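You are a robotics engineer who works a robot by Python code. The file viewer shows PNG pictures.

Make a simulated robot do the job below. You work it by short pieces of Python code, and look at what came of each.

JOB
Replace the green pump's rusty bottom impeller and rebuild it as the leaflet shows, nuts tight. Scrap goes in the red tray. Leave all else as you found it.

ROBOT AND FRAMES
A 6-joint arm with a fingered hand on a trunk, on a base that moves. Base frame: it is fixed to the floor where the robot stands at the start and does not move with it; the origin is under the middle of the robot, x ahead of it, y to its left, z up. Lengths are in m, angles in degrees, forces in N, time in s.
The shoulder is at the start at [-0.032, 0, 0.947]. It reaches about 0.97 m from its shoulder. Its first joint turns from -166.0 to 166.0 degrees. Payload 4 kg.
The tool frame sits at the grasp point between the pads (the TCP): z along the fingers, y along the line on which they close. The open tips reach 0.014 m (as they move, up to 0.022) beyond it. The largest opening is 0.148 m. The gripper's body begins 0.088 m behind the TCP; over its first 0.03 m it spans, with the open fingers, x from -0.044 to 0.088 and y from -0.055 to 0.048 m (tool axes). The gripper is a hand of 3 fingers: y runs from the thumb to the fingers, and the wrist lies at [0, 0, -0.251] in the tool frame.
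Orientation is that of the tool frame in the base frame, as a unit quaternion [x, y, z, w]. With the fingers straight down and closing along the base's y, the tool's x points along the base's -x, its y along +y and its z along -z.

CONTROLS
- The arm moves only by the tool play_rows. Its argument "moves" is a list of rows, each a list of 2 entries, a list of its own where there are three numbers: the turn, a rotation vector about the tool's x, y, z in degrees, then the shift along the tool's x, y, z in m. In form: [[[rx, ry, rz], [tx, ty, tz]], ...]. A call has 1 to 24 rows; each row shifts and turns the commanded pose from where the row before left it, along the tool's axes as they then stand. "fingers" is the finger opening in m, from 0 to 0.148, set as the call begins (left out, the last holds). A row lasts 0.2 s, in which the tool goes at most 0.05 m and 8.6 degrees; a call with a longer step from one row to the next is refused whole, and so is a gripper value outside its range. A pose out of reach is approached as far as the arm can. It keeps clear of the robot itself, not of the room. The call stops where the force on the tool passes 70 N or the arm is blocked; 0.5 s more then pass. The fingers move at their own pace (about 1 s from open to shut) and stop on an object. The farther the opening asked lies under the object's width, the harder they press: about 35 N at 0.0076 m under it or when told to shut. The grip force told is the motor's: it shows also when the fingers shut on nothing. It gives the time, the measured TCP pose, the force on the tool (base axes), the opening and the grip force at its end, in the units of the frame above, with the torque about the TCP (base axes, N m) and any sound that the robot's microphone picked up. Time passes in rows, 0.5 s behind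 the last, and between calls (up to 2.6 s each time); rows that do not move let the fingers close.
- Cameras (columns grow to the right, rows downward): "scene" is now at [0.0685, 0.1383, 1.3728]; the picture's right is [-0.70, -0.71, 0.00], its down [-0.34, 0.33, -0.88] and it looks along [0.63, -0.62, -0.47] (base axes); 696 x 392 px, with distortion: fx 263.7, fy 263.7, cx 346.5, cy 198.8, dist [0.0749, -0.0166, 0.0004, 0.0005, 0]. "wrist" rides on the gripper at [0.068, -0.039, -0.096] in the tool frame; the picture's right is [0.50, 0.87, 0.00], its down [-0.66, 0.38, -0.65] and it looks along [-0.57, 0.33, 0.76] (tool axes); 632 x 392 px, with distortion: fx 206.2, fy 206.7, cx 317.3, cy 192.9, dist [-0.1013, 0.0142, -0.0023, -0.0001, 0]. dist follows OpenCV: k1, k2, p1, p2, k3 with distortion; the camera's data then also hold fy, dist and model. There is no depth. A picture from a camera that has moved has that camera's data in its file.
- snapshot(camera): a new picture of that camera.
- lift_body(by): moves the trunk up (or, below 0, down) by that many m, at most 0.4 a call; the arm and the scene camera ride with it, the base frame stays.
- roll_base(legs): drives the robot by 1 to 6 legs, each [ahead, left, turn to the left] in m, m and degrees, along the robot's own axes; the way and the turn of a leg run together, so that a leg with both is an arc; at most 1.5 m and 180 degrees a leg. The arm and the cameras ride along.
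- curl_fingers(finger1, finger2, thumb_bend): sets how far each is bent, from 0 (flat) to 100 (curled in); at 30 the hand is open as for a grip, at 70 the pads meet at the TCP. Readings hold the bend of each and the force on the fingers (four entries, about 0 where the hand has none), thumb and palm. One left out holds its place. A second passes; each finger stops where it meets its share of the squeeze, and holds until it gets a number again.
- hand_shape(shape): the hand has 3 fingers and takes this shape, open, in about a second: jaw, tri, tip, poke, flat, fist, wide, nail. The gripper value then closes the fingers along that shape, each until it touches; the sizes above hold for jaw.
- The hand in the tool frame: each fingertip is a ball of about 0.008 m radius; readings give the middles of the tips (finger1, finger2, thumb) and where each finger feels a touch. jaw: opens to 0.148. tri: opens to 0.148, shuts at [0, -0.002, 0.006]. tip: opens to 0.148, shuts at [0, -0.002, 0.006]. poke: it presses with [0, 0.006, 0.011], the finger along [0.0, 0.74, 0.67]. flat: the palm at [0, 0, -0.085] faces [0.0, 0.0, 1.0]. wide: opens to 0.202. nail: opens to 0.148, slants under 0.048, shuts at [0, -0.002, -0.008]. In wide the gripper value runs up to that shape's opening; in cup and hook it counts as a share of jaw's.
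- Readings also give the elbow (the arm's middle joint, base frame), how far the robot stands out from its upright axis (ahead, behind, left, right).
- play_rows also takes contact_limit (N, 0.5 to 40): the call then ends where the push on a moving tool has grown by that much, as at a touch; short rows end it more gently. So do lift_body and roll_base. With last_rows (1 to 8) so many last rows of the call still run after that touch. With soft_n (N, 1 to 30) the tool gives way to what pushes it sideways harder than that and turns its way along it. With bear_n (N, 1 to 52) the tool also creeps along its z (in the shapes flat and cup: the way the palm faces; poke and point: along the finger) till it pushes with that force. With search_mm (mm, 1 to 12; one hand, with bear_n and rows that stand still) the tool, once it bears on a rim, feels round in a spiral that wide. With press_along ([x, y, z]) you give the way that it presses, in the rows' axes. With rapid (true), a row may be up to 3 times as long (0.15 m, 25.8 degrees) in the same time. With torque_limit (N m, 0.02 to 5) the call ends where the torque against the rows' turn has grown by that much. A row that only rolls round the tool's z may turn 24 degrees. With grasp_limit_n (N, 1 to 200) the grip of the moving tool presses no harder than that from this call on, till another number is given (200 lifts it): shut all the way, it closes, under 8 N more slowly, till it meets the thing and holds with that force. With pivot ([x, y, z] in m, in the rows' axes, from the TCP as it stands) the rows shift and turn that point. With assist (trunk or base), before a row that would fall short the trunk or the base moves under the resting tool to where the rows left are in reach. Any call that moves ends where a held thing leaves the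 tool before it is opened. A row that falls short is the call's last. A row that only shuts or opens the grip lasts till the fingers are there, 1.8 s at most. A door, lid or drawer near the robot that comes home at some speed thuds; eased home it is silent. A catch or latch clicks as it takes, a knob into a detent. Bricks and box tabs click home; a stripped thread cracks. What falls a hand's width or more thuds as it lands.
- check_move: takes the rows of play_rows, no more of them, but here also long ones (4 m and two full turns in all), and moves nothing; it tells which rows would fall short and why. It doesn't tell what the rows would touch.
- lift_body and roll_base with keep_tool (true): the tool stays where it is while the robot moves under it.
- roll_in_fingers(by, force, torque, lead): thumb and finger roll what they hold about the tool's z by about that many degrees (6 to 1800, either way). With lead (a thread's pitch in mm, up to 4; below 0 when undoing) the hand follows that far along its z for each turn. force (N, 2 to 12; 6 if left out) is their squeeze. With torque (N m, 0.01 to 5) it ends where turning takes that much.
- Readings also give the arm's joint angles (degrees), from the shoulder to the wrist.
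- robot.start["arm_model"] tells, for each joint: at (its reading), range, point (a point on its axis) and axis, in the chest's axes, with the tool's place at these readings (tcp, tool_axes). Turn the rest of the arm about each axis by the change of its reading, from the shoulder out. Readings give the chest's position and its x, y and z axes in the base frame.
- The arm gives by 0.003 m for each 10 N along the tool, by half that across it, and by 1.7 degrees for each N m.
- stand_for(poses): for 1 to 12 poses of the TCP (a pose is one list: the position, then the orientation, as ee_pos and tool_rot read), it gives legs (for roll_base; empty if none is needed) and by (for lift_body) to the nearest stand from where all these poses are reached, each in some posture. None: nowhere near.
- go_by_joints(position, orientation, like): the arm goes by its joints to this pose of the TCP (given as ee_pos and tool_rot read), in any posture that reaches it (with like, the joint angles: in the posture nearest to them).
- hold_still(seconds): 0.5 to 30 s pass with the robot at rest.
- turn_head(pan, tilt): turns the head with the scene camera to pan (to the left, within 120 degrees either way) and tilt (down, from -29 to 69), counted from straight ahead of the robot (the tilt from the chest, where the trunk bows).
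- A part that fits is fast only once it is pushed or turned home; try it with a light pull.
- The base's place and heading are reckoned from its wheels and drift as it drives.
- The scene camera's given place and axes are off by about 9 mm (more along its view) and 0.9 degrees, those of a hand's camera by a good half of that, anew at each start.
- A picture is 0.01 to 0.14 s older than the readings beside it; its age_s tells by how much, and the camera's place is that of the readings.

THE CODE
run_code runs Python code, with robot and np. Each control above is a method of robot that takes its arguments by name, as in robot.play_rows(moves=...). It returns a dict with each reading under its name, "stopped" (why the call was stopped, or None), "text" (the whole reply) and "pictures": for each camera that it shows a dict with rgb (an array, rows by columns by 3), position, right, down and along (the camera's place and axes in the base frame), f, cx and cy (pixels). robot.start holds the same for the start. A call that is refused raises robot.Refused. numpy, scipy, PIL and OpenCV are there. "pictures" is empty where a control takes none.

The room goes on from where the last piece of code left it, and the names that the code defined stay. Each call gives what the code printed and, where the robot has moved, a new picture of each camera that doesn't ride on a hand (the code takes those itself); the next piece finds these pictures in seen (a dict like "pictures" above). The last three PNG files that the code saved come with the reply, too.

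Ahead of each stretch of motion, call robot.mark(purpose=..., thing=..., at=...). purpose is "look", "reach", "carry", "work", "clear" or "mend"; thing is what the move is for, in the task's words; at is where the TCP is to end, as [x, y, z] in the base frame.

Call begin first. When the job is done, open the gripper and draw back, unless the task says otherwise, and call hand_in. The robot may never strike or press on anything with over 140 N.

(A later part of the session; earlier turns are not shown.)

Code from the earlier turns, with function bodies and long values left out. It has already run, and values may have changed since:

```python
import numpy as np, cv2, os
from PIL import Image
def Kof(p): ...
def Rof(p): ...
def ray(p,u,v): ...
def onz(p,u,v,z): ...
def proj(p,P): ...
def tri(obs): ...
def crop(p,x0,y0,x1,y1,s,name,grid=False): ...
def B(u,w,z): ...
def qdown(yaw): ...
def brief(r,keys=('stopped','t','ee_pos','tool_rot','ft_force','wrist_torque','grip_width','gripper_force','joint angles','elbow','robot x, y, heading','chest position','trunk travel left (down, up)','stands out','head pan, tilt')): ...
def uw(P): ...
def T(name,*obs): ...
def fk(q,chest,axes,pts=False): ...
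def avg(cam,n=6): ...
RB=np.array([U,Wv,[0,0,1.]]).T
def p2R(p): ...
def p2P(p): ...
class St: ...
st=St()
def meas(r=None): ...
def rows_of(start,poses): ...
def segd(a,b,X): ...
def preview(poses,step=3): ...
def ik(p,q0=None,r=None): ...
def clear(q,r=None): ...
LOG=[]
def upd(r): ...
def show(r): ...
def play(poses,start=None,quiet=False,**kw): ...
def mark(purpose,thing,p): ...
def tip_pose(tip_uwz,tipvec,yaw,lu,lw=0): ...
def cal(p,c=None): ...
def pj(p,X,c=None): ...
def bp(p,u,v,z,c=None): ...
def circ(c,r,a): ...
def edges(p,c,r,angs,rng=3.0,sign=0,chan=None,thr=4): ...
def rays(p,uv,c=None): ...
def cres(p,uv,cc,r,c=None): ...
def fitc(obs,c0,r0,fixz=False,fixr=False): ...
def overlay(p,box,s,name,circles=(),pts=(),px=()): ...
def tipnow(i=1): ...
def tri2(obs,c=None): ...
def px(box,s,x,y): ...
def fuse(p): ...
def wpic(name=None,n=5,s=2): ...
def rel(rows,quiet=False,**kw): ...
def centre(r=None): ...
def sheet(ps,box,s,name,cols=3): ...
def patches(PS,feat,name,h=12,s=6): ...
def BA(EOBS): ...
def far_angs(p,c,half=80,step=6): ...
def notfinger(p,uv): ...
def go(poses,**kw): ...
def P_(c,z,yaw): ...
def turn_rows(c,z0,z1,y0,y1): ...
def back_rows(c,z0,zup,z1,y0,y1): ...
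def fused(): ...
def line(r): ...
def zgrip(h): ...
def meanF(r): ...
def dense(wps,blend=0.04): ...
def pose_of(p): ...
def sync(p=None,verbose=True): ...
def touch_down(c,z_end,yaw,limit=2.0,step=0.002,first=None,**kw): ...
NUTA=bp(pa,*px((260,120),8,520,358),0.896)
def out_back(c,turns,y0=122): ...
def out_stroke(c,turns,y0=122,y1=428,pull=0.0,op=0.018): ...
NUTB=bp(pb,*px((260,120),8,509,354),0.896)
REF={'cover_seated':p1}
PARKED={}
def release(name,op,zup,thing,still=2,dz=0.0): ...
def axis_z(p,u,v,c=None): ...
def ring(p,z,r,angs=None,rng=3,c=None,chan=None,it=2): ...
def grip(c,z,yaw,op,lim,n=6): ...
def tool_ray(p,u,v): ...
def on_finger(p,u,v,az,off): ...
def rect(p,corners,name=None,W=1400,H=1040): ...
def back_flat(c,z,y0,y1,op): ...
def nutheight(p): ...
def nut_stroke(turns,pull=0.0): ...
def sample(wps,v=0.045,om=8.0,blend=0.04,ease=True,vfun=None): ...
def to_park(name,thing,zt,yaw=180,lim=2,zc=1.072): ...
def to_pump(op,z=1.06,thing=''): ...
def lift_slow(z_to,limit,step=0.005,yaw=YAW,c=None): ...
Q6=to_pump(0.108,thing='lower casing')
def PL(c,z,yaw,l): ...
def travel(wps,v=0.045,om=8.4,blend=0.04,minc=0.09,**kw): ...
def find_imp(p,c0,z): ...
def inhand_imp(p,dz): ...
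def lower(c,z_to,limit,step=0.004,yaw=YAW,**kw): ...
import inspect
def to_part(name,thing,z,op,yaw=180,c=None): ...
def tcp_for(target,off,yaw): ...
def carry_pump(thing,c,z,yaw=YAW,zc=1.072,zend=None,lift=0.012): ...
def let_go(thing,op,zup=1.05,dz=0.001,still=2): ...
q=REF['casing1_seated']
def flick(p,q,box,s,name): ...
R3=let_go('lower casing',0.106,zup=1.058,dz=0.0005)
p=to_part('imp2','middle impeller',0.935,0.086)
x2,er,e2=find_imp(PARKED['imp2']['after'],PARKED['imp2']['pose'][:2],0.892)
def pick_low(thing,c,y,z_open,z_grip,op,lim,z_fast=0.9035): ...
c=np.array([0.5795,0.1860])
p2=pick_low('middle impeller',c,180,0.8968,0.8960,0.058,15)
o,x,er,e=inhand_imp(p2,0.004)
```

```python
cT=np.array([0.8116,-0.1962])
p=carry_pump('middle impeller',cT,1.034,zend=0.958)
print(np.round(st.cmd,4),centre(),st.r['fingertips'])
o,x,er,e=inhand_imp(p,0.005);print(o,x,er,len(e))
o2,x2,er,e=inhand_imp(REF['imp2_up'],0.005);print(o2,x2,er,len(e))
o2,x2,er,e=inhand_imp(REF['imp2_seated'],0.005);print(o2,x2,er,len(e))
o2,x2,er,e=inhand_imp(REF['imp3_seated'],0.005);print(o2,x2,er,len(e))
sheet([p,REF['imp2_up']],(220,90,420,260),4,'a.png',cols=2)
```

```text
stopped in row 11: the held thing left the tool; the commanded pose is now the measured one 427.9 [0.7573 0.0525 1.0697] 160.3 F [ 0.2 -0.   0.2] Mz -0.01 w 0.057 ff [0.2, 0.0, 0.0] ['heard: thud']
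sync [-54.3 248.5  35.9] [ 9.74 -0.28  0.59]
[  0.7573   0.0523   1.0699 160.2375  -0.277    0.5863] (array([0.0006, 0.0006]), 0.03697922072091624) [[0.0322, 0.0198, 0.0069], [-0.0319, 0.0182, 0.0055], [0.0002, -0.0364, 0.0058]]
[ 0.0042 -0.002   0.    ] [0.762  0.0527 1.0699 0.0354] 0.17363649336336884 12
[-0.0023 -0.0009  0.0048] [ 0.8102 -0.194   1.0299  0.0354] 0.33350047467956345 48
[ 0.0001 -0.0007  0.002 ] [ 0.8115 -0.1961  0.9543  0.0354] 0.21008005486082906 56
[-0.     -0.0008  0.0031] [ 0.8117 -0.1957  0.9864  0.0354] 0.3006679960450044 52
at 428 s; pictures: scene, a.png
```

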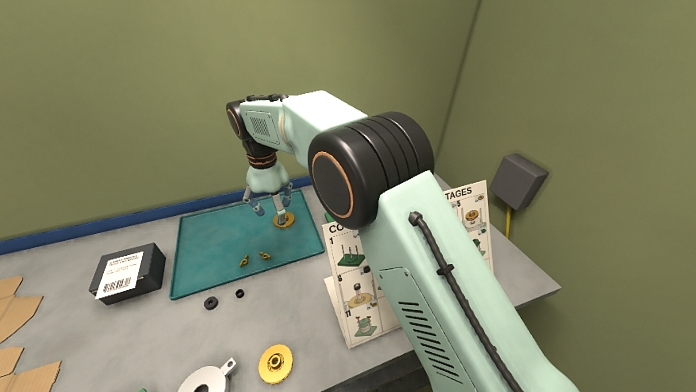

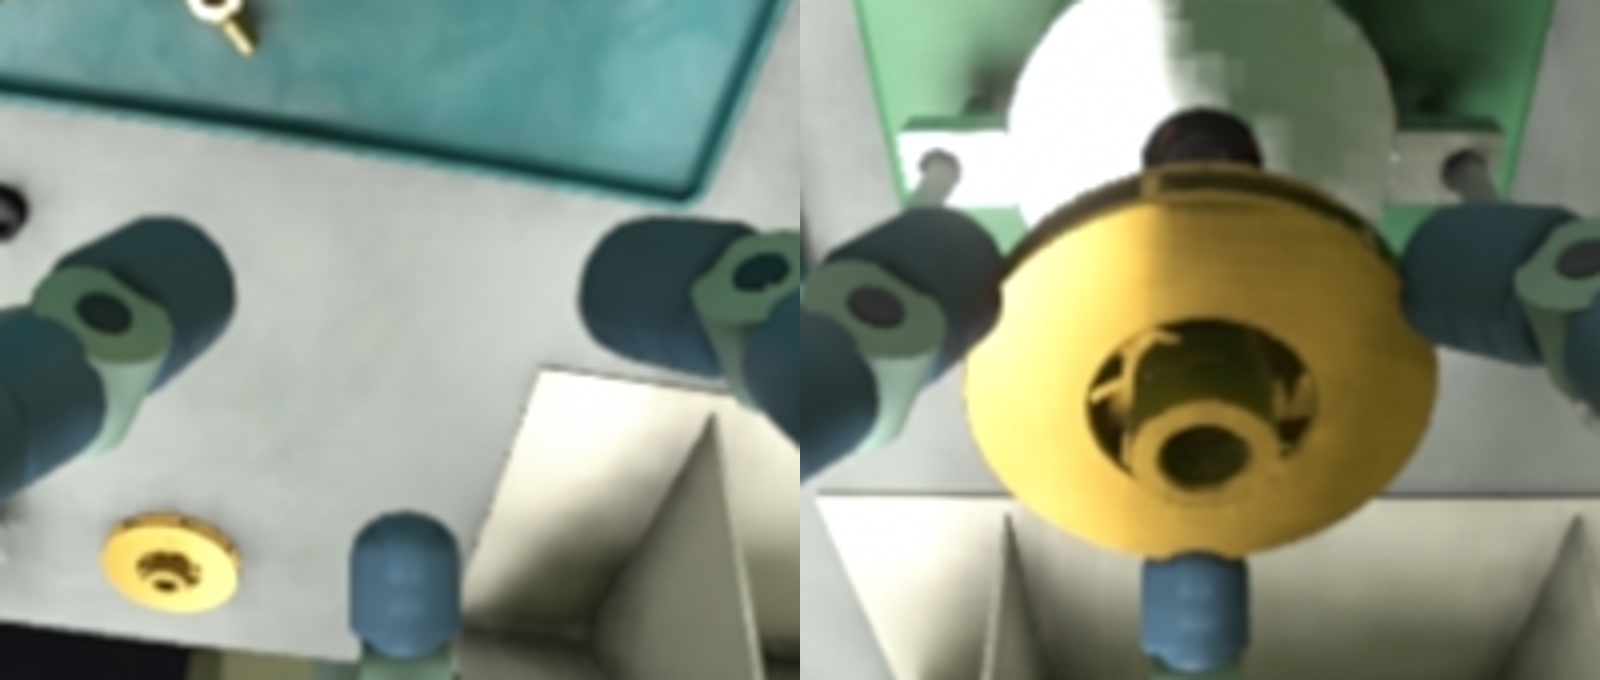

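```python
pw=wpic('a.png',n=8,s=2)
ps=avg('scene',8);crop(ps,150,150,400,340,5,'b.png')
```

```text
at 428 s; pictures: a.png, b.png
```

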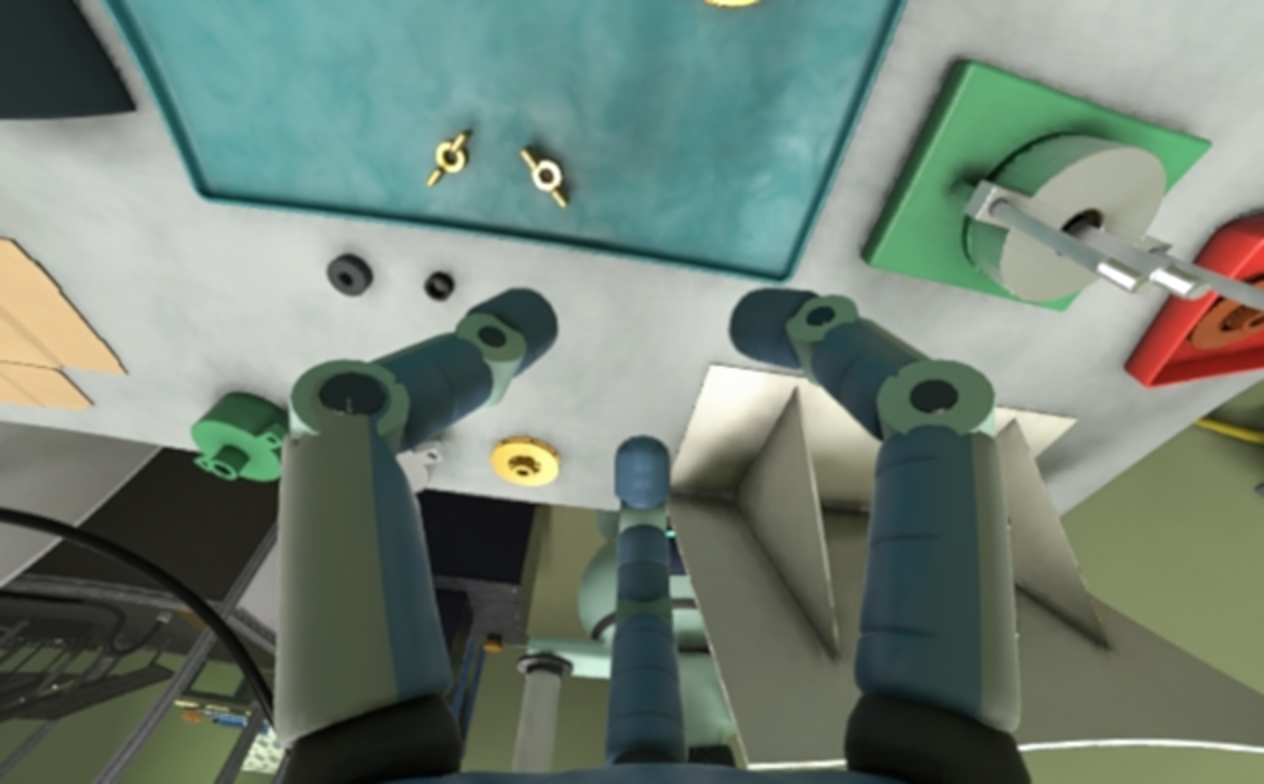

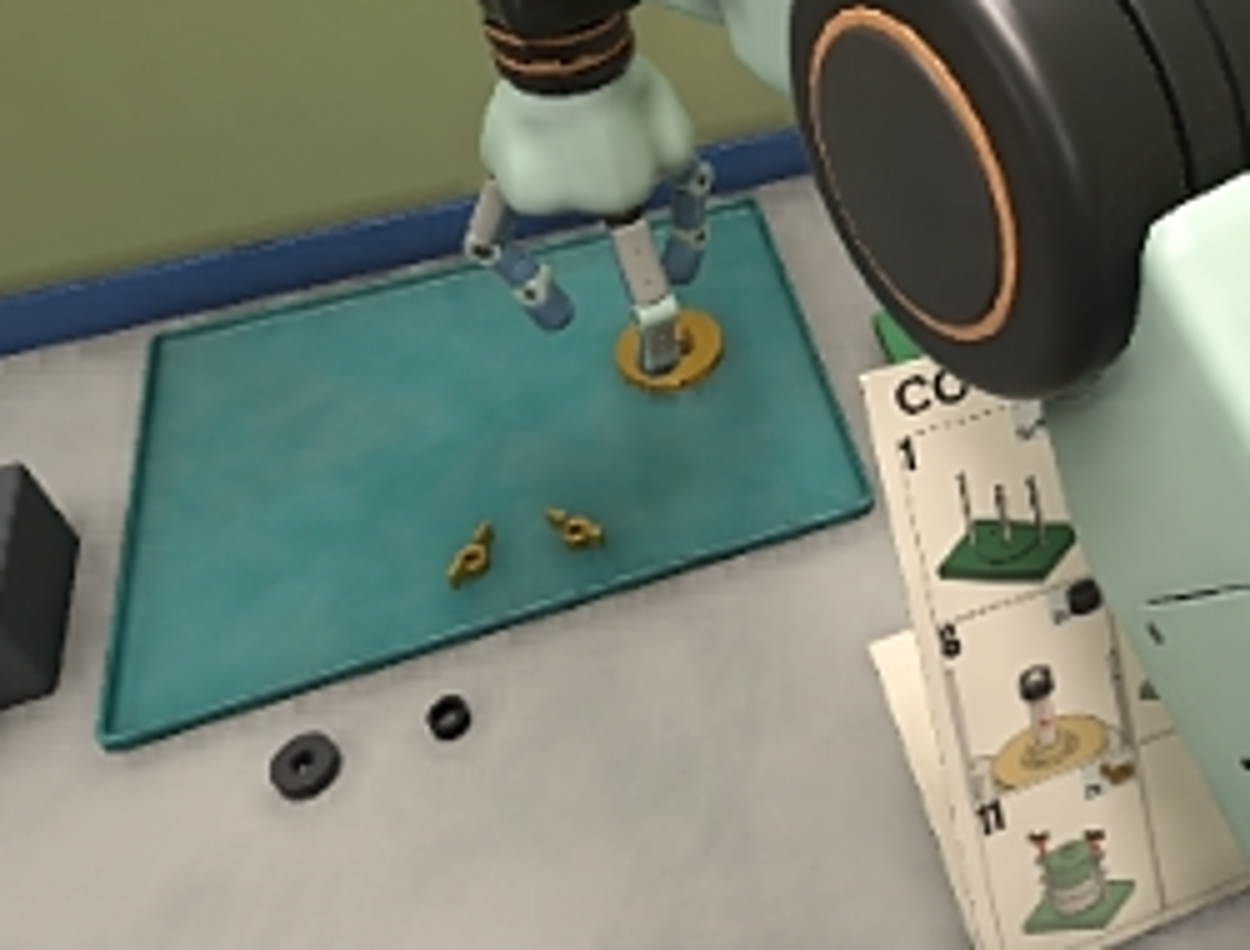

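```python
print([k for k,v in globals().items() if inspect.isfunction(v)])
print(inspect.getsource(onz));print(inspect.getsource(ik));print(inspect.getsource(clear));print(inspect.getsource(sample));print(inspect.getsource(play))
u,v=px((150,150),5,670,346)
print(RB.T@onz(ps,u,v,0.894))
print('nutA',RB.T@onz(ps,*px((150,150),5,474,553),0.896),'nutB',RB.T@onz(ps,*px((150,150),5,577,528),0.896))
print('wrist near edge',bp(pw,366,2.5,0.894))
print('nuts',bp(pw,451/2-.25,157/2-.25,0.896),bp(pw,546/2-.25,175/2-.25,0.896),NUTA,NUTB)
print(st.r['text'])
```

```text
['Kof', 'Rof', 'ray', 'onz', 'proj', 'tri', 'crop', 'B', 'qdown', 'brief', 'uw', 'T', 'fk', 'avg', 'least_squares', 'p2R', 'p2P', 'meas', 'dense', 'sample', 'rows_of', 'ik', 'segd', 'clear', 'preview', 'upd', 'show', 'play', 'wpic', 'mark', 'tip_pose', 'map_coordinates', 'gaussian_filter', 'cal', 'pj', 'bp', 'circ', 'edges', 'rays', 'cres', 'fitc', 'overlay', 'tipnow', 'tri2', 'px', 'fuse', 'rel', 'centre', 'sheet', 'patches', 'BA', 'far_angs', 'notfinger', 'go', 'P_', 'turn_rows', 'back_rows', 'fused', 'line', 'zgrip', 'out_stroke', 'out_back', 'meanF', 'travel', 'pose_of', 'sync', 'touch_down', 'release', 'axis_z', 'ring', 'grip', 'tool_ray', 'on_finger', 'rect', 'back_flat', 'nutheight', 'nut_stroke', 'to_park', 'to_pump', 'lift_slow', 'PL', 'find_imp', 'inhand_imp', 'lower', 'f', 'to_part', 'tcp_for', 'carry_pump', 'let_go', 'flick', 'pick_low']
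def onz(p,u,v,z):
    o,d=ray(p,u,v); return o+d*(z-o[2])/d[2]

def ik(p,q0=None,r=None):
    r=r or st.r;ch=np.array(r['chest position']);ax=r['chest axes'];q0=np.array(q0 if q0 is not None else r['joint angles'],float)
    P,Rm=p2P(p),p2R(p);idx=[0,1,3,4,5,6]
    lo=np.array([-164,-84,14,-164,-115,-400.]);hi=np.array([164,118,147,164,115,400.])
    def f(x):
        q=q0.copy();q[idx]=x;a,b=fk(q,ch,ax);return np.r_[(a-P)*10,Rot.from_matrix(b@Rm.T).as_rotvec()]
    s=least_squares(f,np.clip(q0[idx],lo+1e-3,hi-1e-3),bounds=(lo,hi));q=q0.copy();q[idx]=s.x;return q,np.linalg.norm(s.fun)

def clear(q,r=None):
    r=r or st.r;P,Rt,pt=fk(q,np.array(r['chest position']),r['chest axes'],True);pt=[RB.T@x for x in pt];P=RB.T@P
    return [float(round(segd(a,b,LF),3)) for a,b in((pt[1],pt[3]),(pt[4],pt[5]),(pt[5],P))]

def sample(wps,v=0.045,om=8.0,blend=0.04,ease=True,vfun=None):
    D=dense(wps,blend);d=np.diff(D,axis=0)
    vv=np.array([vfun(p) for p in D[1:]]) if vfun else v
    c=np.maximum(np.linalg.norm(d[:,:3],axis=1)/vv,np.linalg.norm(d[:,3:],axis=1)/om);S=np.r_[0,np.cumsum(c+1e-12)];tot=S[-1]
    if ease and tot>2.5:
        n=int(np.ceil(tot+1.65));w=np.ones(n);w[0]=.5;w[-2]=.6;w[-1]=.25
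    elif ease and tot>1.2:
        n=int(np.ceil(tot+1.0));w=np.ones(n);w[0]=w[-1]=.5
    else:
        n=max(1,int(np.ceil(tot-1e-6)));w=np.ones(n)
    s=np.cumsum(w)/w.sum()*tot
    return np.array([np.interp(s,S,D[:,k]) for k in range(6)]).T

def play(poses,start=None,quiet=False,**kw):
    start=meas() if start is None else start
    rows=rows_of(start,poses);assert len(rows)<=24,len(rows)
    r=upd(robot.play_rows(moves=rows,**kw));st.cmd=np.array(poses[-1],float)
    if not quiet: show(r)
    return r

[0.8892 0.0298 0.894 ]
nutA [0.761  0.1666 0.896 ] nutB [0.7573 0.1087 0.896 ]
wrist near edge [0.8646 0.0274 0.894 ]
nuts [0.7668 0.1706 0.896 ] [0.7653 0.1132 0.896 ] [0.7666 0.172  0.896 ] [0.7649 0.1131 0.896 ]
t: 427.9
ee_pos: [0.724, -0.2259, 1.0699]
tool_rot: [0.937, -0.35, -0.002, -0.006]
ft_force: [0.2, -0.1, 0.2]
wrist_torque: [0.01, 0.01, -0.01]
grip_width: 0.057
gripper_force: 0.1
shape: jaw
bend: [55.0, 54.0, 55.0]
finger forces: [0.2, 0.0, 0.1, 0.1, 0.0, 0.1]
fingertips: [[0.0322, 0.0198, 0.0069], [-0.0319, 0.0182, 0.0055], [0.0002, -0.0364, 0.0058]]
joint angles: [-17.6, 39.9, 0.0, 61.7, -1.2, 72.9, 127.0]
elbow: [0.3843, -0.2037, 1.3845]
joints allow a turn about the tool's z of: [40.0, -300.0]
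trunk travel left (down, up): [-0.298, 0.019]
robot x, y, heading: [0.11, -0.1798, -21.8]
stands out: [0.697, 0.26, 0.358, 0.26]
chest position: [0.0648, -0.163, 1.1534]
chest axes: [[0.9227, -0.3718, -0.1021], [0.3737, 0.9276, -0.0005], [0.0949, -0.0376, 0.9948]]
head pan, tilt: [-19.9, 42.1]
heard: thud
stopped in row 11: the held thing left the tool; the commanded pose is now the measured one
at 428 s; pictures: none, as the robot has not moved
```

```python
idx=[i for i,q in enumerate(LOG) if 330<q['r']['t']<378]
for i in idx:
    q=LOG[i];print(i,q['r']['t'],np.round(pose_of(q),4),None if q['cmd'] is None else np.round(q['cmd'],4),q['r']['grip_width'],q['r']['shape'],q['r']['bend'],np.round(RB.T@np.array(q['r']['ft_force']),1),q['r']['joint angles'][3])
li=[i for i in idx if abs(pose_of(LOG[i])[4])>3]
sheet([LOG[i] for i in (li+[li[-1]+1,li[-1]+2,li[-1]+3])][:9],(120,0,520,300),1.3,'a.png',cols=3)
```

```text
117 331.4 [  0.6707   0.1192   0.9141 179.5793   0.0483  -0.0248] [  0.672    0.12     0.9135 180.       0.       0.    ] 0.0186 jaw [67.0, 66.0, 65.0] [-0.8  0.   0. ] 86.3
118 333.6 [  0.6741   0.1212   0.895  180.1148   0.0937   0.003 ] [  0.672    0.12     0.8948 180.       0.       0.    ] 0.018 jaw [67.0, 66.0, 65.0] [ 1.  -0.   0.7] 85.5
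119 334.9 [  0.6738   0.1221   0.9249 180.0701   0.1062   0.009 ] [  0.6741   0.1212   0.925  180.       0.       0.    ] 0.0372 jaw [60.0, 60.0, 60.0] [ 0.1 -0.4  0. ] 85.2
120 337.6 [  0.8138  -0.1974   1.0544 150.4848  -0.0572   0.1992] [  0.8116  -0.1962   1.055  150.5      0.       0.    ] 0.0355 jaw [60.0, 60.0, 61.0] [ 0.1 -0.5  0.1] 49.9
121 339.3 [  0.8097  -0.1959   0.9453 150.4846  -0.062    0.1111] [  0.8116  -0.1962   0.946  150.5      0.       0.    ] 0.0355 jaw [60.0, 60.0, 61.0] [ 0.6  0.3 -0.9] 58.7
122 340.9 [  0.8119  -0.1968   0.9378 150.4943   0.0384   0.0517] [  0.8116  -0.1962   0.9379 150.5      0.       0.    ] 0.0352 jaw [60.0, 60.0, 61.0] [-0.2 -0.6  0.3] 57.9
123 342.2 [  0.8118  -0.1955   0.9374 150.4801  -0.1331  -0.4073] [  0.8116  -0.1962   0.9378 150.5      0.       0.    ] 0.0188 jaw [66.0, 66.0, 65.0] [-0.3  0.6  0.2] 58.0
124 344.2 [  0.8105  -0.1965   0.9368 150.472    0.0821   0.1341] [  0.8116  -0.1962   0.9345 150.5      0.       0.    ] 0.0205 jaw [66.0, 67.0, 64.0] [-0.7 -0.2  3.2] 58.4
125 346.1 [  0.8112  -0.1968   0.9546 150.469    0.0409   0.1192] [  0.8116  -0.1962   0.955  150.5      0.       0.    ] 0.02 jaw [67.0, 66.0, 64.0] [-0.8 -0.5 -2.1] 57.8
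126 350.3 [  0.8108  -0.1966   1.0466 150.4472   0.0719   0.1176] [  0.8116  -0.1962   1.046  150.5      0.       0.    ] 0.02 jaw [67.0, 67.0, 64.0] [ 0.8  0.2 -2. ] 52.1
127 353.4 [  0.7811  -0.4749   0.9433 140.4235   5.1338  -2.8539] [  0.78    -0.475    0.945  140.       5.2635  -2.8801] 0.02 jaw [67.0, 67.0, 64.0] [ 0.6  0.2 -1.1] 44.4
128 356.6 [  0.78    -0.4749   0.9098 139.8945   5.1305  -2.8253] [  0.78    -0.475    0.904  140.       5.2635  -2.8801] 0.0207 jaw [67.0, 67.0, 64.0] [-0.3 -0.  -1.1] 45.4
129 358.5 [  0.7795  -0.4763   0.965  139.9288   5.647   -3.0488] [  0.78    -0.475    0.965  140.       5.2635  -2.8801] 0.0365 jaw [60.0, 60.0, 60.0] [-0.1 -0.5  0.7] 45.0
130 362.1 [  0.7768   0.0177   0.9268 159.6677  -0.2042   0.0029] [  0.7769   0.0171   0.925  160.       0.       0.    ] 0.0365 jaw [60.0, 60.0, 60.0] [ 0.  -0.1  0.2] 65.8
131 364.2 [  0.7791   0.0201   0.9095 160.1403  -0.1688   0.032 ] [  0.7774   0.0192   0.904  160.       0.       0.    ] 0.0302 jaw [62.0, 62.0, 62.0] [-0.1  0.6  0.6] 65.2
132 365.6 [  0.7774   0.0186   0.9096 160.1215   0.1044   0.0842] [  0.7774   0.0192   0.908  160.       0.       0.    ] 0.0187 jaw [67.0, 66.0, 65.0] [ 0.9 -0.1  2.7] 66.3
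133 366.7 [  0.778    0.0188   0.9247 160.1325   0.0455   0.0495] [  0.7774   0.0192   0.925  160.       0.       0.    ] 0.0188 jaw [67.0, 67.0, 65.0] [-0.3  0.6 -1.9] 66.0
134 369.4 [  0.81    -0.1975   1.0472 150.3334   0.3038   0.1492] [  0.8116  -0.1962   1.047  150.5      0.       0.    ] 0.018 jaw [67.0, 67.0, 65.0] [ 0.9 -0.1 -1.9] 53.0
135 372.7 [  0.81    -0.1967   1.0088 150.3338  -0.323   -0.2929] [  0.8106  -0.1975   1.008  150.5      0.       0.    ] 0.0177 jaw [67.0, 67.0, 65.0] [ 2.2 -3.  -0.5] 55.1
136 377.3 [  0.8115  -0.1982   0.9375 150.3737  -0.3129  -0.1983] [  0.8113  -0.1983   0.9371 150.5      0.       0.    ] 0.0181 jaw [67.0, 66.0, 65.0] [-0.5  0.2 -0.2] 57.6
137 377.3 [  0.8115  -0.1982   0.9375 150.3737  -0.3129  -0.1983] [  0.8113  -0.1983   0.9371 150.5      0.       0.    ] 0.0181 jaw [67.0, 66.0, 65.0] [-0.5  0.2 -0.2] 57.6
at 428 s; pictures: a.png
```

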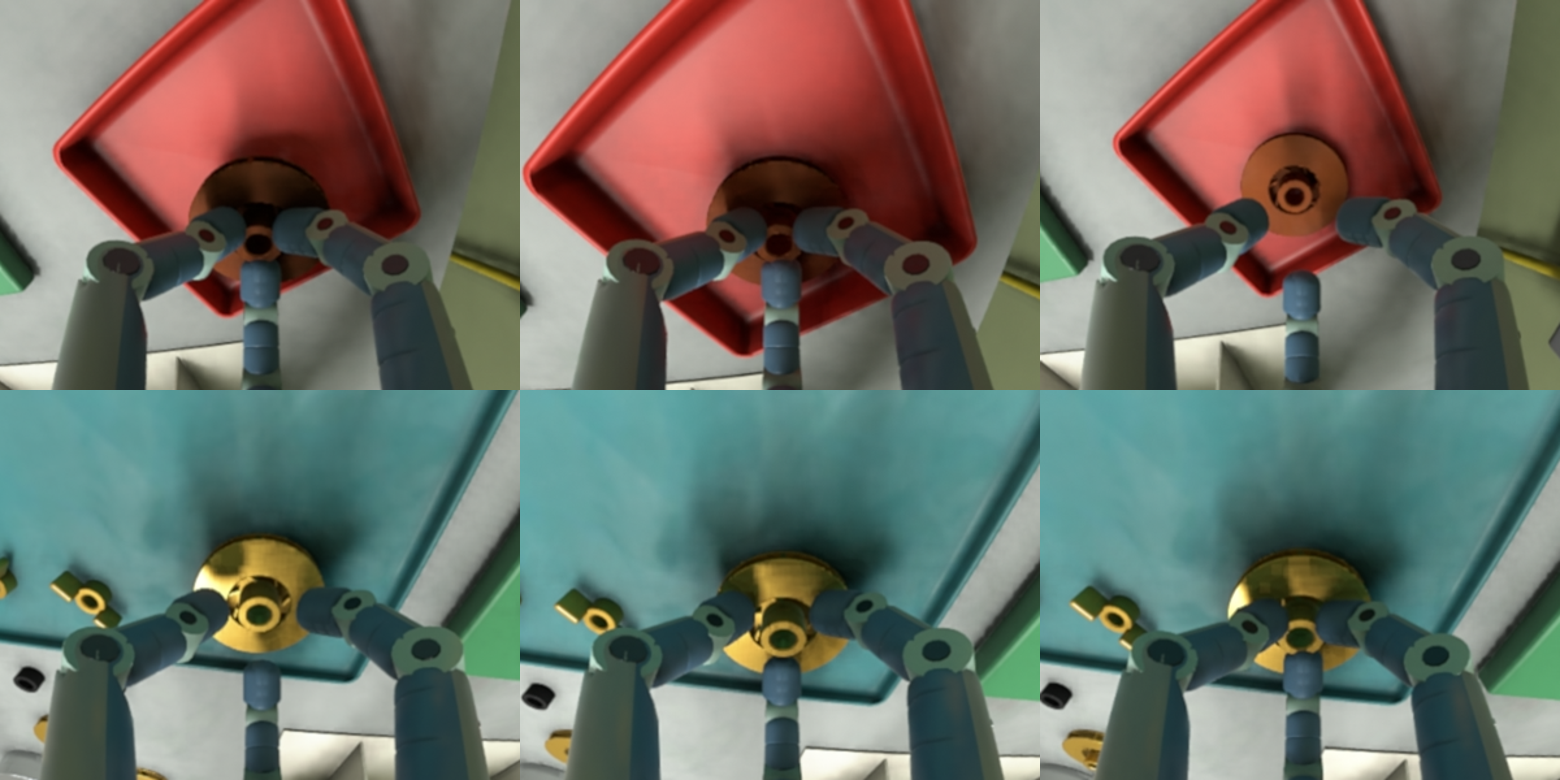

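```python
for i,q in enumerate(LOG[:14]):
    try: po=pose_of(q)
    except Exception: po=q['pose']
    print(i,q['r']['t'],np.round(po,4),None if q.get('cmd') is None else np.round(q['cmd'],4),q['r']['grip_width'],q['r']['shape'],q['r']['bend'],np.round(RB.T@np.array(q['r']['ft_force']),1),q['r']['joint angles'],q['r']['fingertips'])
sheet(LOG[:6],(120,0,520,300),1.3,'a.png',cols=3)
```

```text
0 12.4 [  0.9041   0.0267   1.0502 148.1111  34.8842  -0.0662] None 0.059 jaw [54.0, 54.0, 54.0] [ 0.2 -0.   0.7] [6.1, 41.4, 0.0, 69.5, 9.2, 28.9, 108.5] [[0.0317, 0.0193, 0.0058], [-0.0325, 0.0182, 0.0058], [0.0005, -0.0376, 0.006]]
1 13.7 [  0.9838   0.0084   0.9714 148.0651  40.8905   0.3862] None 0.0361 jaw [61.0, 61.0, 60.0] [-0.3  0.6 -0.5] [7.1, 59.9, 0.0, 48.9, 14.3, 25.3, 103.6] [[0.0223, 0.0131, 0.0059], [-0.0211, 0.0124, 0.0059], [0.0002, -0.0256, 0.0058]]
2 16.7 [  0.9906   0.0104   0.9316 147.6952  41.8316  -0.1821] None 0.0364 jaw [61.0, 61.0, 60.0] [ 0.8 -0.4  1.5] [6.7, 64.4, 0.0, 46.9, 14.3, 21.9, 103.8] [[0.0223, 0.0131, 0.0059], [-0.0214, 0.0123, 0.0049], [0.0002, -0.0256, 0.0058]]
3 18.8 [  0.9458   0.0138   0.9311 148.1119  38.1217  -0.257 ] None 0.0365 jaw [61.0, 61.0, 60.0] [ 2.4 -0.6  6.7] [6.7, 56.8, 0.0, 61.2, 15.3, 18.8, 101.9] [[0.0223, 0.0131, 0.0059], [-0.0216, 0.0122, 0.0057], [0.0002, -0.0256, 0.0058]]
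4 21.9 [  0.8117   0.0196   0.9248 147.96    19.8342  -0.3877] None 0.0362 jaw [61.0, 59.0, 60.0] [ 2.6 -0.2  6.4] [7.0, 44.1, 0.0, 82.0, 6.2, 28.5, 109.4] [[0.0223, 0.0131, 0.0059], [-0.0232, 0.0136, 0.007], [0.0002, -0.0256, 0.0058]]
5 23.8 [  0.7761   0.049    1.1056 150.1045  -0.0046  -0.2275] None 0.0505 jaw [56.0, 56.0, 56.0] [-0.5  0.2  0. ] [3.9, 39.4, 0.0, 56.2, 0.2, 78.5, 115.2] [[0.0295, 0.0155, 0.0059], [-0.0292, 0.0162, 0.0063], [0.0001, -0.0329, 0.0063]]
6 26.5 [  0.7873  -0.1787   1.1057 150.2698   0.0336  -0.2352] None 0.0505 jaw [56.0, 56.0, 56.0] [ 0.5 -0.5 -0.4] [3.9, 39.4, 0.0, 56.2, 0.2, 78.4, 115.1] [[0.0295, 0.0155, 0.0059], [-0.0292, 0.0162, 0.0063], [0.0001, -0.0329, 0.0063]]
7 26.5 [  0.7873  -0.1787   1.1057 150.2698   0.0336  -0.2352] None 0.0505 jaw [56.0, 56.0, 56.0] [ 0.5 -0.5 -0.4] [3.9, 39.4, 0.0, 56.2, 0.2, 78.4, 115.1] [[0.0295, 0.0155, 0.0059], [-0.0292, 0.0162, 0.0063], [0.0001, -0.0329, 0.0063]]
8 27.7 [  0.8112  -0.1372   1.0749 150.2183  -0.0419  -0.2129] None 0.0407 jaw [59.0, 59.0, 59.0] [ 0.4  0.1 -0.3] [-0.1, 45.4, 0.0, 50.1, -0.2, 78.7, 119.2] [[0.0255, 0.0142, 0.0058], [-0.0264, 0.0136, 0.0054], [-0.0002, -0.0289, 0.0058]]
9 31.3 [  0.8128  -0.1338   1.0336 149.9576   0.0817   0.0337] [  0.8127  -0.1345   1.028  150.       0.       0.    ] 0.0416 jaw [59.0, 59.0, 59.0] [-0.2  0.2  0.4] [-0.3, 47.0, 0.0, 53.8, 0.0, 73.2, 119.6] [[0.0252, 0.0147, 0.006], [-0.0264, 0.0136, 0.0054], [-0.0002, -0.0289, 0.0058]]
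10 32.8 [  0.8133  -0.1342   1.0364 149.9654   0.1094   0.0825] [  0.8127  -0.1345   1.028  150.       0.       0.    ] 0.013 jaw [66.0, 64.0, 67.0] [ 0.2 -0.2  0.6] [-0.3, 46.9, 0.0, 53.6, 0.1, 73.5, 119.6] [[0.0115, 0.0073, 0.0064], [-0.0163, 0.0091, 0.0052], [0.0004, -0.0145, 0.0062]]
11 33.8 [  0.8115  -0.1337   1.0363 149.9069   0.169    0.0033] [  0.8127  -0.1345   1.028  150.       0.       0.    ] 0.0128 jaw [68.0, 67.0, 67.0] [ 5.7 -1.4 -0.6] [-0.3, 46.3, 0.0, 54.7, 0.0, 72.9, 119.7] [[0.0123, 0.0063, 0.006], [-0.0122, 0.0074, 0.0043], [-0.0001, -0.0119, 0.0051]]
12 36.4 [  0.8117  -0.1319   1.0373 189.9228   0.1644   0.1887] [  0.8127  -0.1345   1.028  150.       0.       0.    ] 0.0133 jaw [68.0, 67.0, 67.0] [3.3 1.3 3.7] [-0.4, 46.4, 0.0, 54.3, 0.2, 73.3, 79.7] [[0.0108, 0.0056, 0.0049], [-0.0132, 0.0061, 0.0043], [0.0003, -0.0121, 0.0062]]
13 37.7 [  0.8101  -0.1324   1.0385 270.0877   0.0313   0.2849] [  0.8127  -0.1345   1.028  150.       0.       0.    ] 0.0133 jaw [69.0, 67.0, 67.0] [-1.8  3.   3. ] [-0.3, 46.2, 0.0, 54.6, 0.3, 73.4, -0.6] [[0.0099, 0.0056, 0.004], [-0.0134, 0.0062, 0.0046], [0.0003, -0.0121, 0.0062]]
at 428 s; pictures: a.png
```

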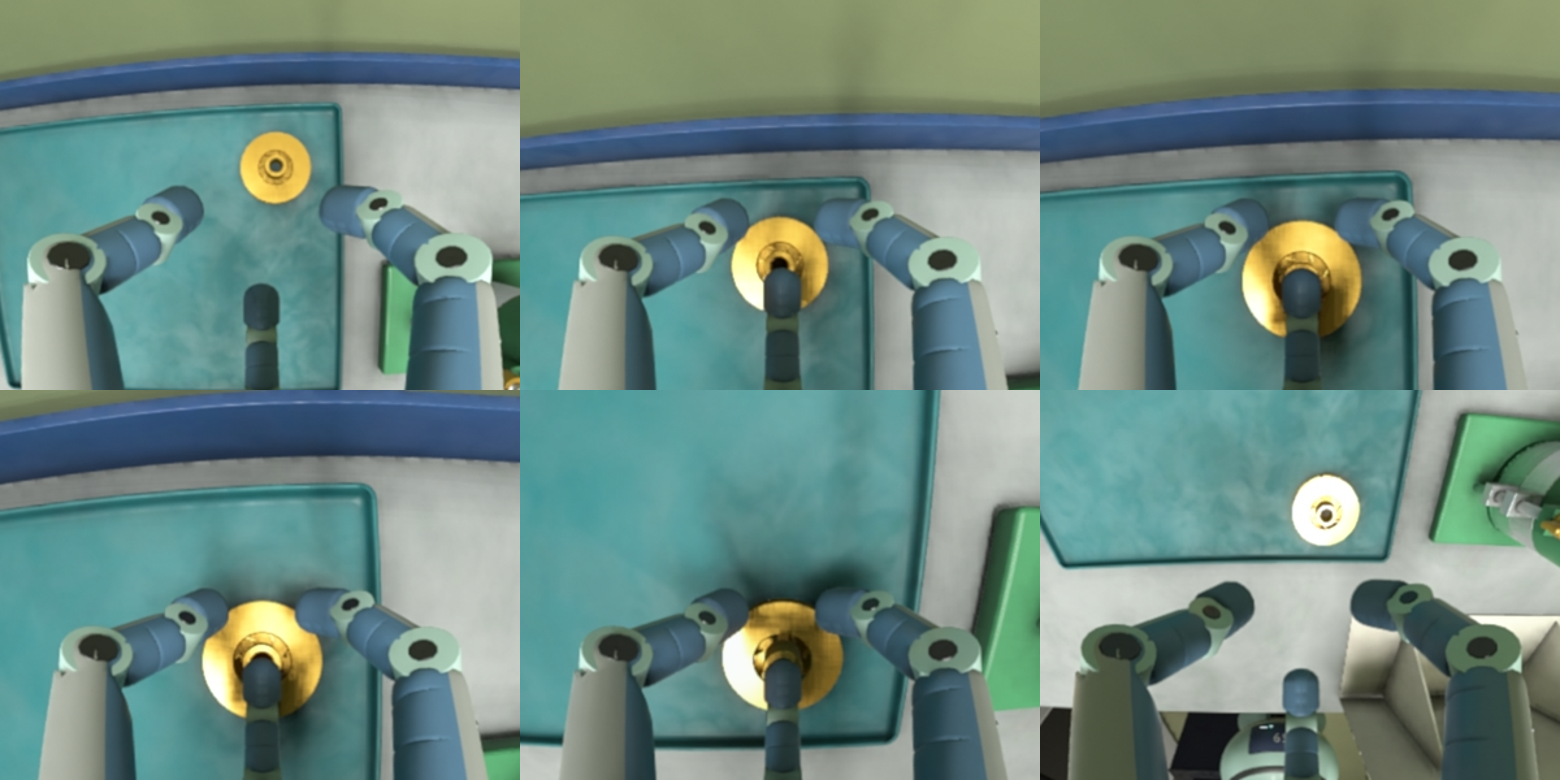

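```python
for i in (2,3,4):
    q=LOG[i];print(i,np.round(q['P']+q['Rt']@np.array(q['r']['fingertips'][1]),4))
TV=np.array([-0.0214,0.0123,0.0057]);dl=np.array([np.cos(np.radians(10)),np.sin(np.radians(10))])
def TP(tip,l,yaw=160): return tip_pose(tip,TV,yaw,l*dl[0],l*dl[1])
pre=TP((0.893,0.031,0.950),28)
for tp,l in [((0.899,0.031,0.910),28),((0.80,0.018,0.910),20),((0.893,0.031,0.950),28)]:
    P=TP(tp,l);q,e=ik(P);print(np.round(P,4),np.round(q,1),round(e,4),clear(q))
mark('mend','middle impeller',pre)
r=travel([TP((0.86,0.04,1.02),24),pre],v=0.04,blend=0.04,fingers=0.036,quiet=True);line(r)
p=sync(wpic(n=8))
x,er,e=find_imp(p,(0.899,0.031),0.894);print(np.round(x,4),er,len(e))
overlay(p,(220,70,420,250),5,'a.png',circles=[(x[:3],0.0354)],px=[e])
```

```text
2 [0.9755 0.0114 0.9115]
3 [0.9298 0.0148 0.9113]
4 [0.7888 0.0203 0.9091]
[  0.9178   0.0343   0.9266 160.      27.5746   4.8621] [-13.   56.9   0.   57.5  -4.2  31.9 125. ] 0.0 [0.178, 0.107, 0.209]
[  0.8209   0.0216   0.9238 160.      19.6962   3.473 ] [-13.7  45.5   0.   79.5  -4.7  29.5 126.5] 0.0 [0.252, 0.104, 0.144]
[  0.9118   0.0343   0.9666 160.      27.5746   4.8621] [-13.2  52.6   0.   59.4  -4.1  34.4 125. ] 0.0 [0.206, 0.132, 0.207]
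None 429.7 [0.9112 0.0326 0.9643] 160.3 F [ 0.6 -1.   0. ] Mz -0.01 w 0.0348 ff [0.0, 0.0, 0.0] []
sync [-0.5 -1.6 -1.9] [ 0.26 -0.2   0.06]
[0.8998 0.0334 0.8963 0.0354] 0.0879865489322798 37
at 430 s; pictures: scene, a.png
```

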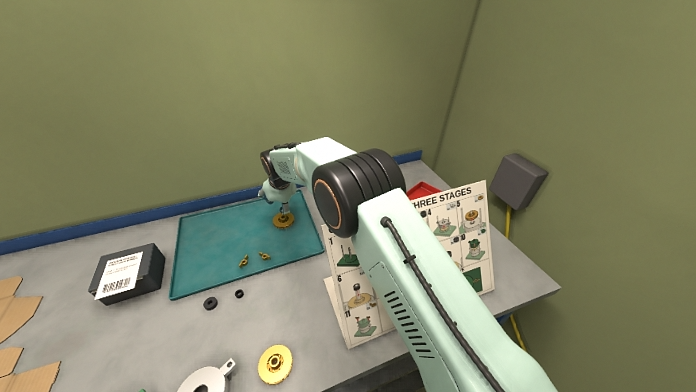

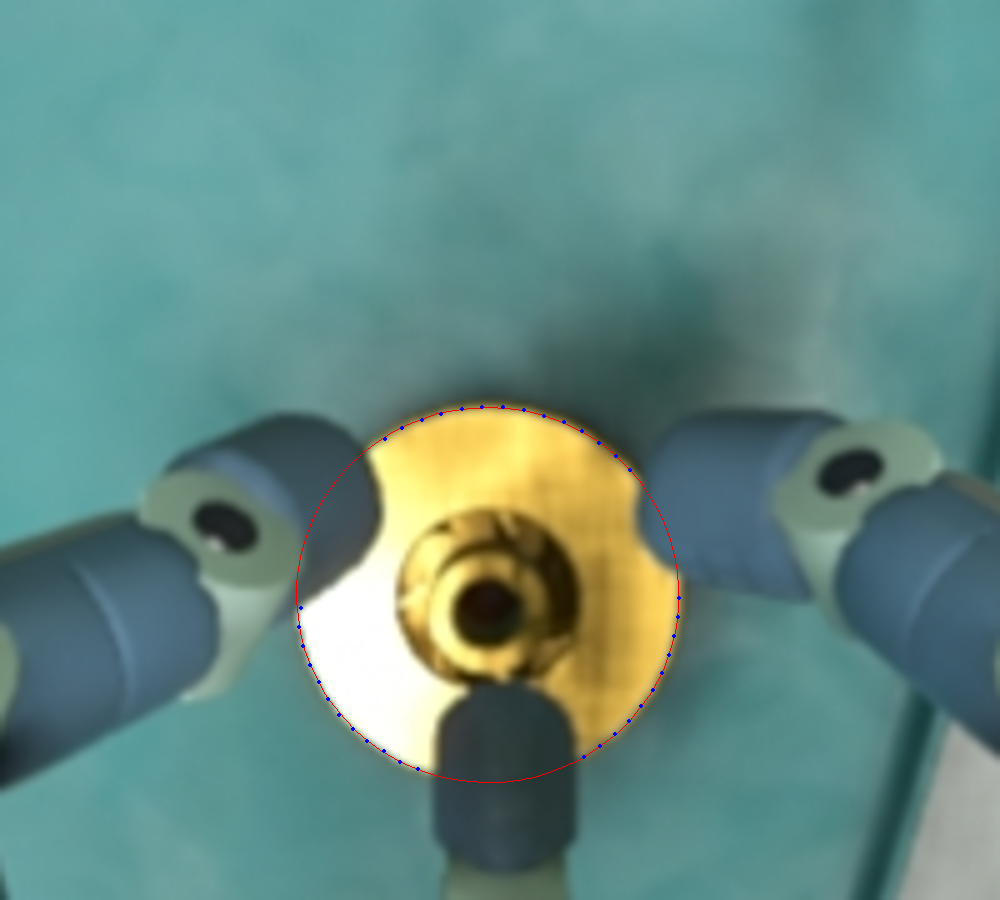

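```python
ci=np.array([0.8996,0.0334])
end=TP((0.800,0.018,0.909),20)
mark('mend','middle impeller',end)
r=go(list(sample([st.cmd,TP((ci[0],ci[1],0.930),28),TP((ci[0],ci[1],0.920),28)],v=0.014,blend=0.004)),quiet=True);line(r)
sync(wpic(n=2))
r=go([TP((ci[0],ci[1],z),28) for z in np.arange(0.918,0.9055,-0.002)],contact_limit=3.5,quiet=True);line(r)
p=sync(wpic());tip=p['P']+p['Rt']@np.array(st.r['fingertips'][1]);print(np.round(tip,4))
x,er,e=find_imp(p,ci,0.894);print(np.round(x,4),er,len(e))
overlay(p,(220,110,420,290),4,'a.png',circles=[(x[:3],0.0354)],px=[e])
```

```text
None 430.7 [0.9184 0.0383 0.938 ] 159.9 F [ 1.1 -0.8  0.7] Mz -0.01 w 0.0352 ff [0.1, 0.1, 0.0] []
sync [-0.6  1.7  1.4] [-0.2  -0.15 -0.08]
stopped in row 7: the force on the tool changed by as much as was asked; the commanded pose now lies on the row's line, as far along as the tool got 432.6 [0.9196 0.0356 0.9278] 159.8 F [0.4 0.3 2.5] Mz 0.03 w 0.0354 ff [0.1, 2.1, 0.0] []
sync [ 1.1 -1.2  5.4] [-0.18  0.34 -0.29]
[0.9009 0.0328 0.9124]
[0.9007 0.0334 0.8953 0.0354] 0.07264297436368472 47
at 433 s; pictures: scene, a.png
```

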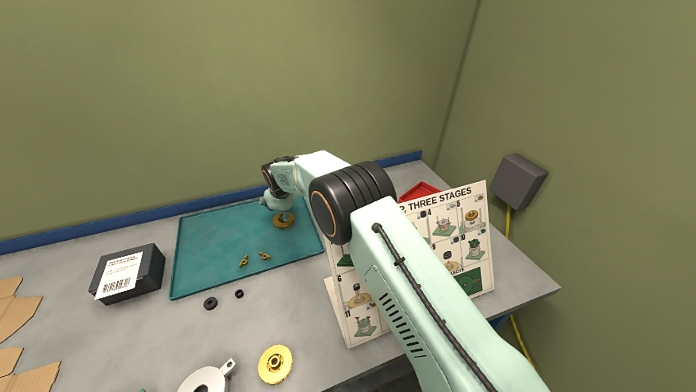

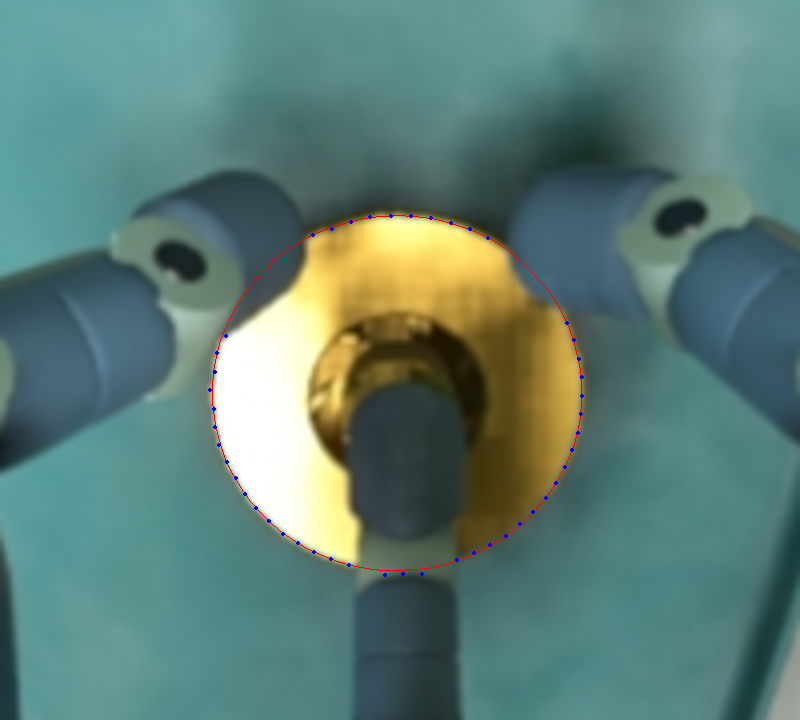

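```python
rows=[TP((0.9005+(0.800-0.9005)*t,0.033+(0.018-0.033)*t,0.912-0.0015*t),28-8*t) for t in np.r_[0,0.03,np.linspace(0.1,0.94,11),0.985,1]]
Rt=RB.T@p2R(st.cmd);pa=Rt.T@np.array([0,0,-1.])
r=go(rows,bear_n=5.5,press_along=[float(x) for x in pa]);
p=sync(wpic());tip=p['P']+p['Rt']@np.array(st.r['fingertips'][1]);print(np.round(tip,4))
x,er,e=find_imp(p,tip[:2],0.894);print(np.round(x,4),er,len(e))
overlay(p,(120,20,520,320),3,'a.png',circles=[(x[:3],0.0354)],px=[e])
```

```text
stop: None t 436.1 pose [0.8212 0.021  0.9234] [160.2  19.7   3.8] F [1.3 0.5 2.2] M [-0.05  0.05 -0.01] w 0.0354 gf 0.0 bend [60.0, 59.0, 61.0] ff [0.0, 3.0, 0.0, 0.1, 0.0, 0.0] q [-13.7, 45.4, 0.0, 79.4, -4.0, 29.4, 125.5]
    touch: [-, [-0.0298, 0.0179, 0.0092], -] | joints allow a turn about the tool's z of: [40.0, -300.0]
sync [ 0.3 -0.4  0.1] [ 0.29 -0.01  0.38]
[0.7993 0.0159 0.9087]
[0.7994 0.0172 0.8948 0.0354] 0.06240276892490598 46
at 436 s; pictures: scene, a.png
```

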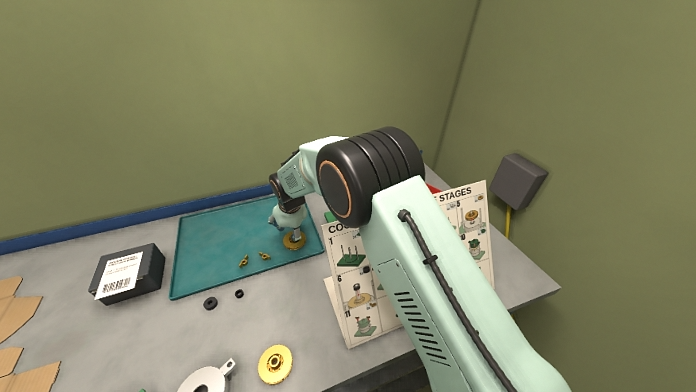

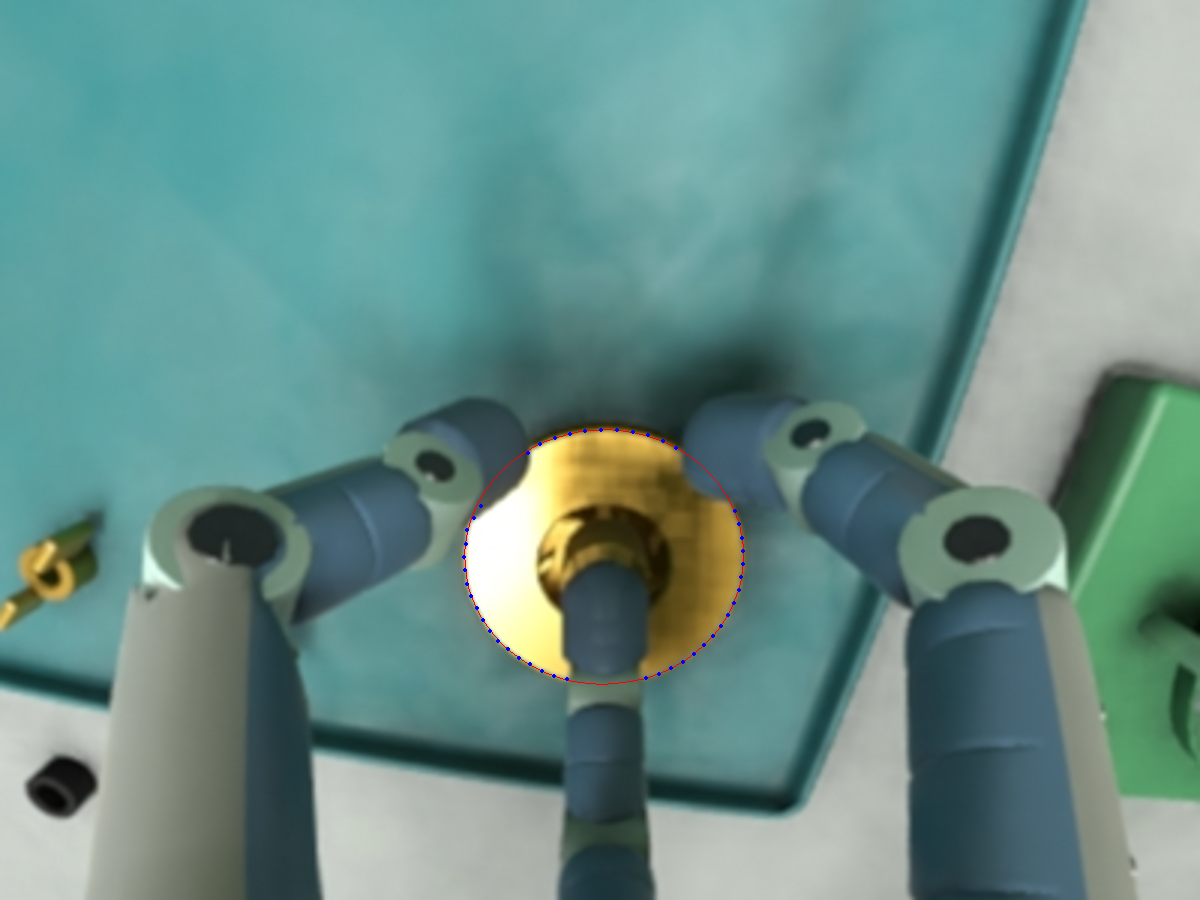

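```python
ci=np.array([0.7994,0.0172])
mark('mend','middle impeller',P_(ci,0.9085,160))
s=st.cmd.copy();up=s.copy();up[2]+=0.012
mid=np.array([0.812,0.019,0.937,160,9.8,1.7])
r=travel([up,mid,P_(ci,0.926,160)],v=0.02,om=6,blend=[0.004,0.006],fingers=0.032,quiet=True);line(r)
p=sync(wpic(n=8))
x,er,e=find_imp(p,ci,0.894);print(np.round(x,4),er,len(e))
x0,er0,e0=find_imp(LOG[130],(0.7774,0.0192),0.894);print(np.round(x0,4),er0,len(e0))
overlay(p,(220,90,420,270),4,'a.png',circles=[(x[:3],0.0354)],px=[e])
```

```text
None 437.7 [0.7991 0.0184 0.9255] 160.0 F [ 0.3 -1.2  0. ] Mz 0.01 w 0.0317 ff [0.0, 0.0, 0.1] []
sync [-0.4  0.8 -0.6] [-0.04  0.23 -0.11]
[0.7992 0.0172 0.8955 0.0354] 0.11760278923283324 45
[0.7778 0.0196 0.8957 0.0354] 0.10652875786524435 44
at 438 s; pictures: scene, a.png
```

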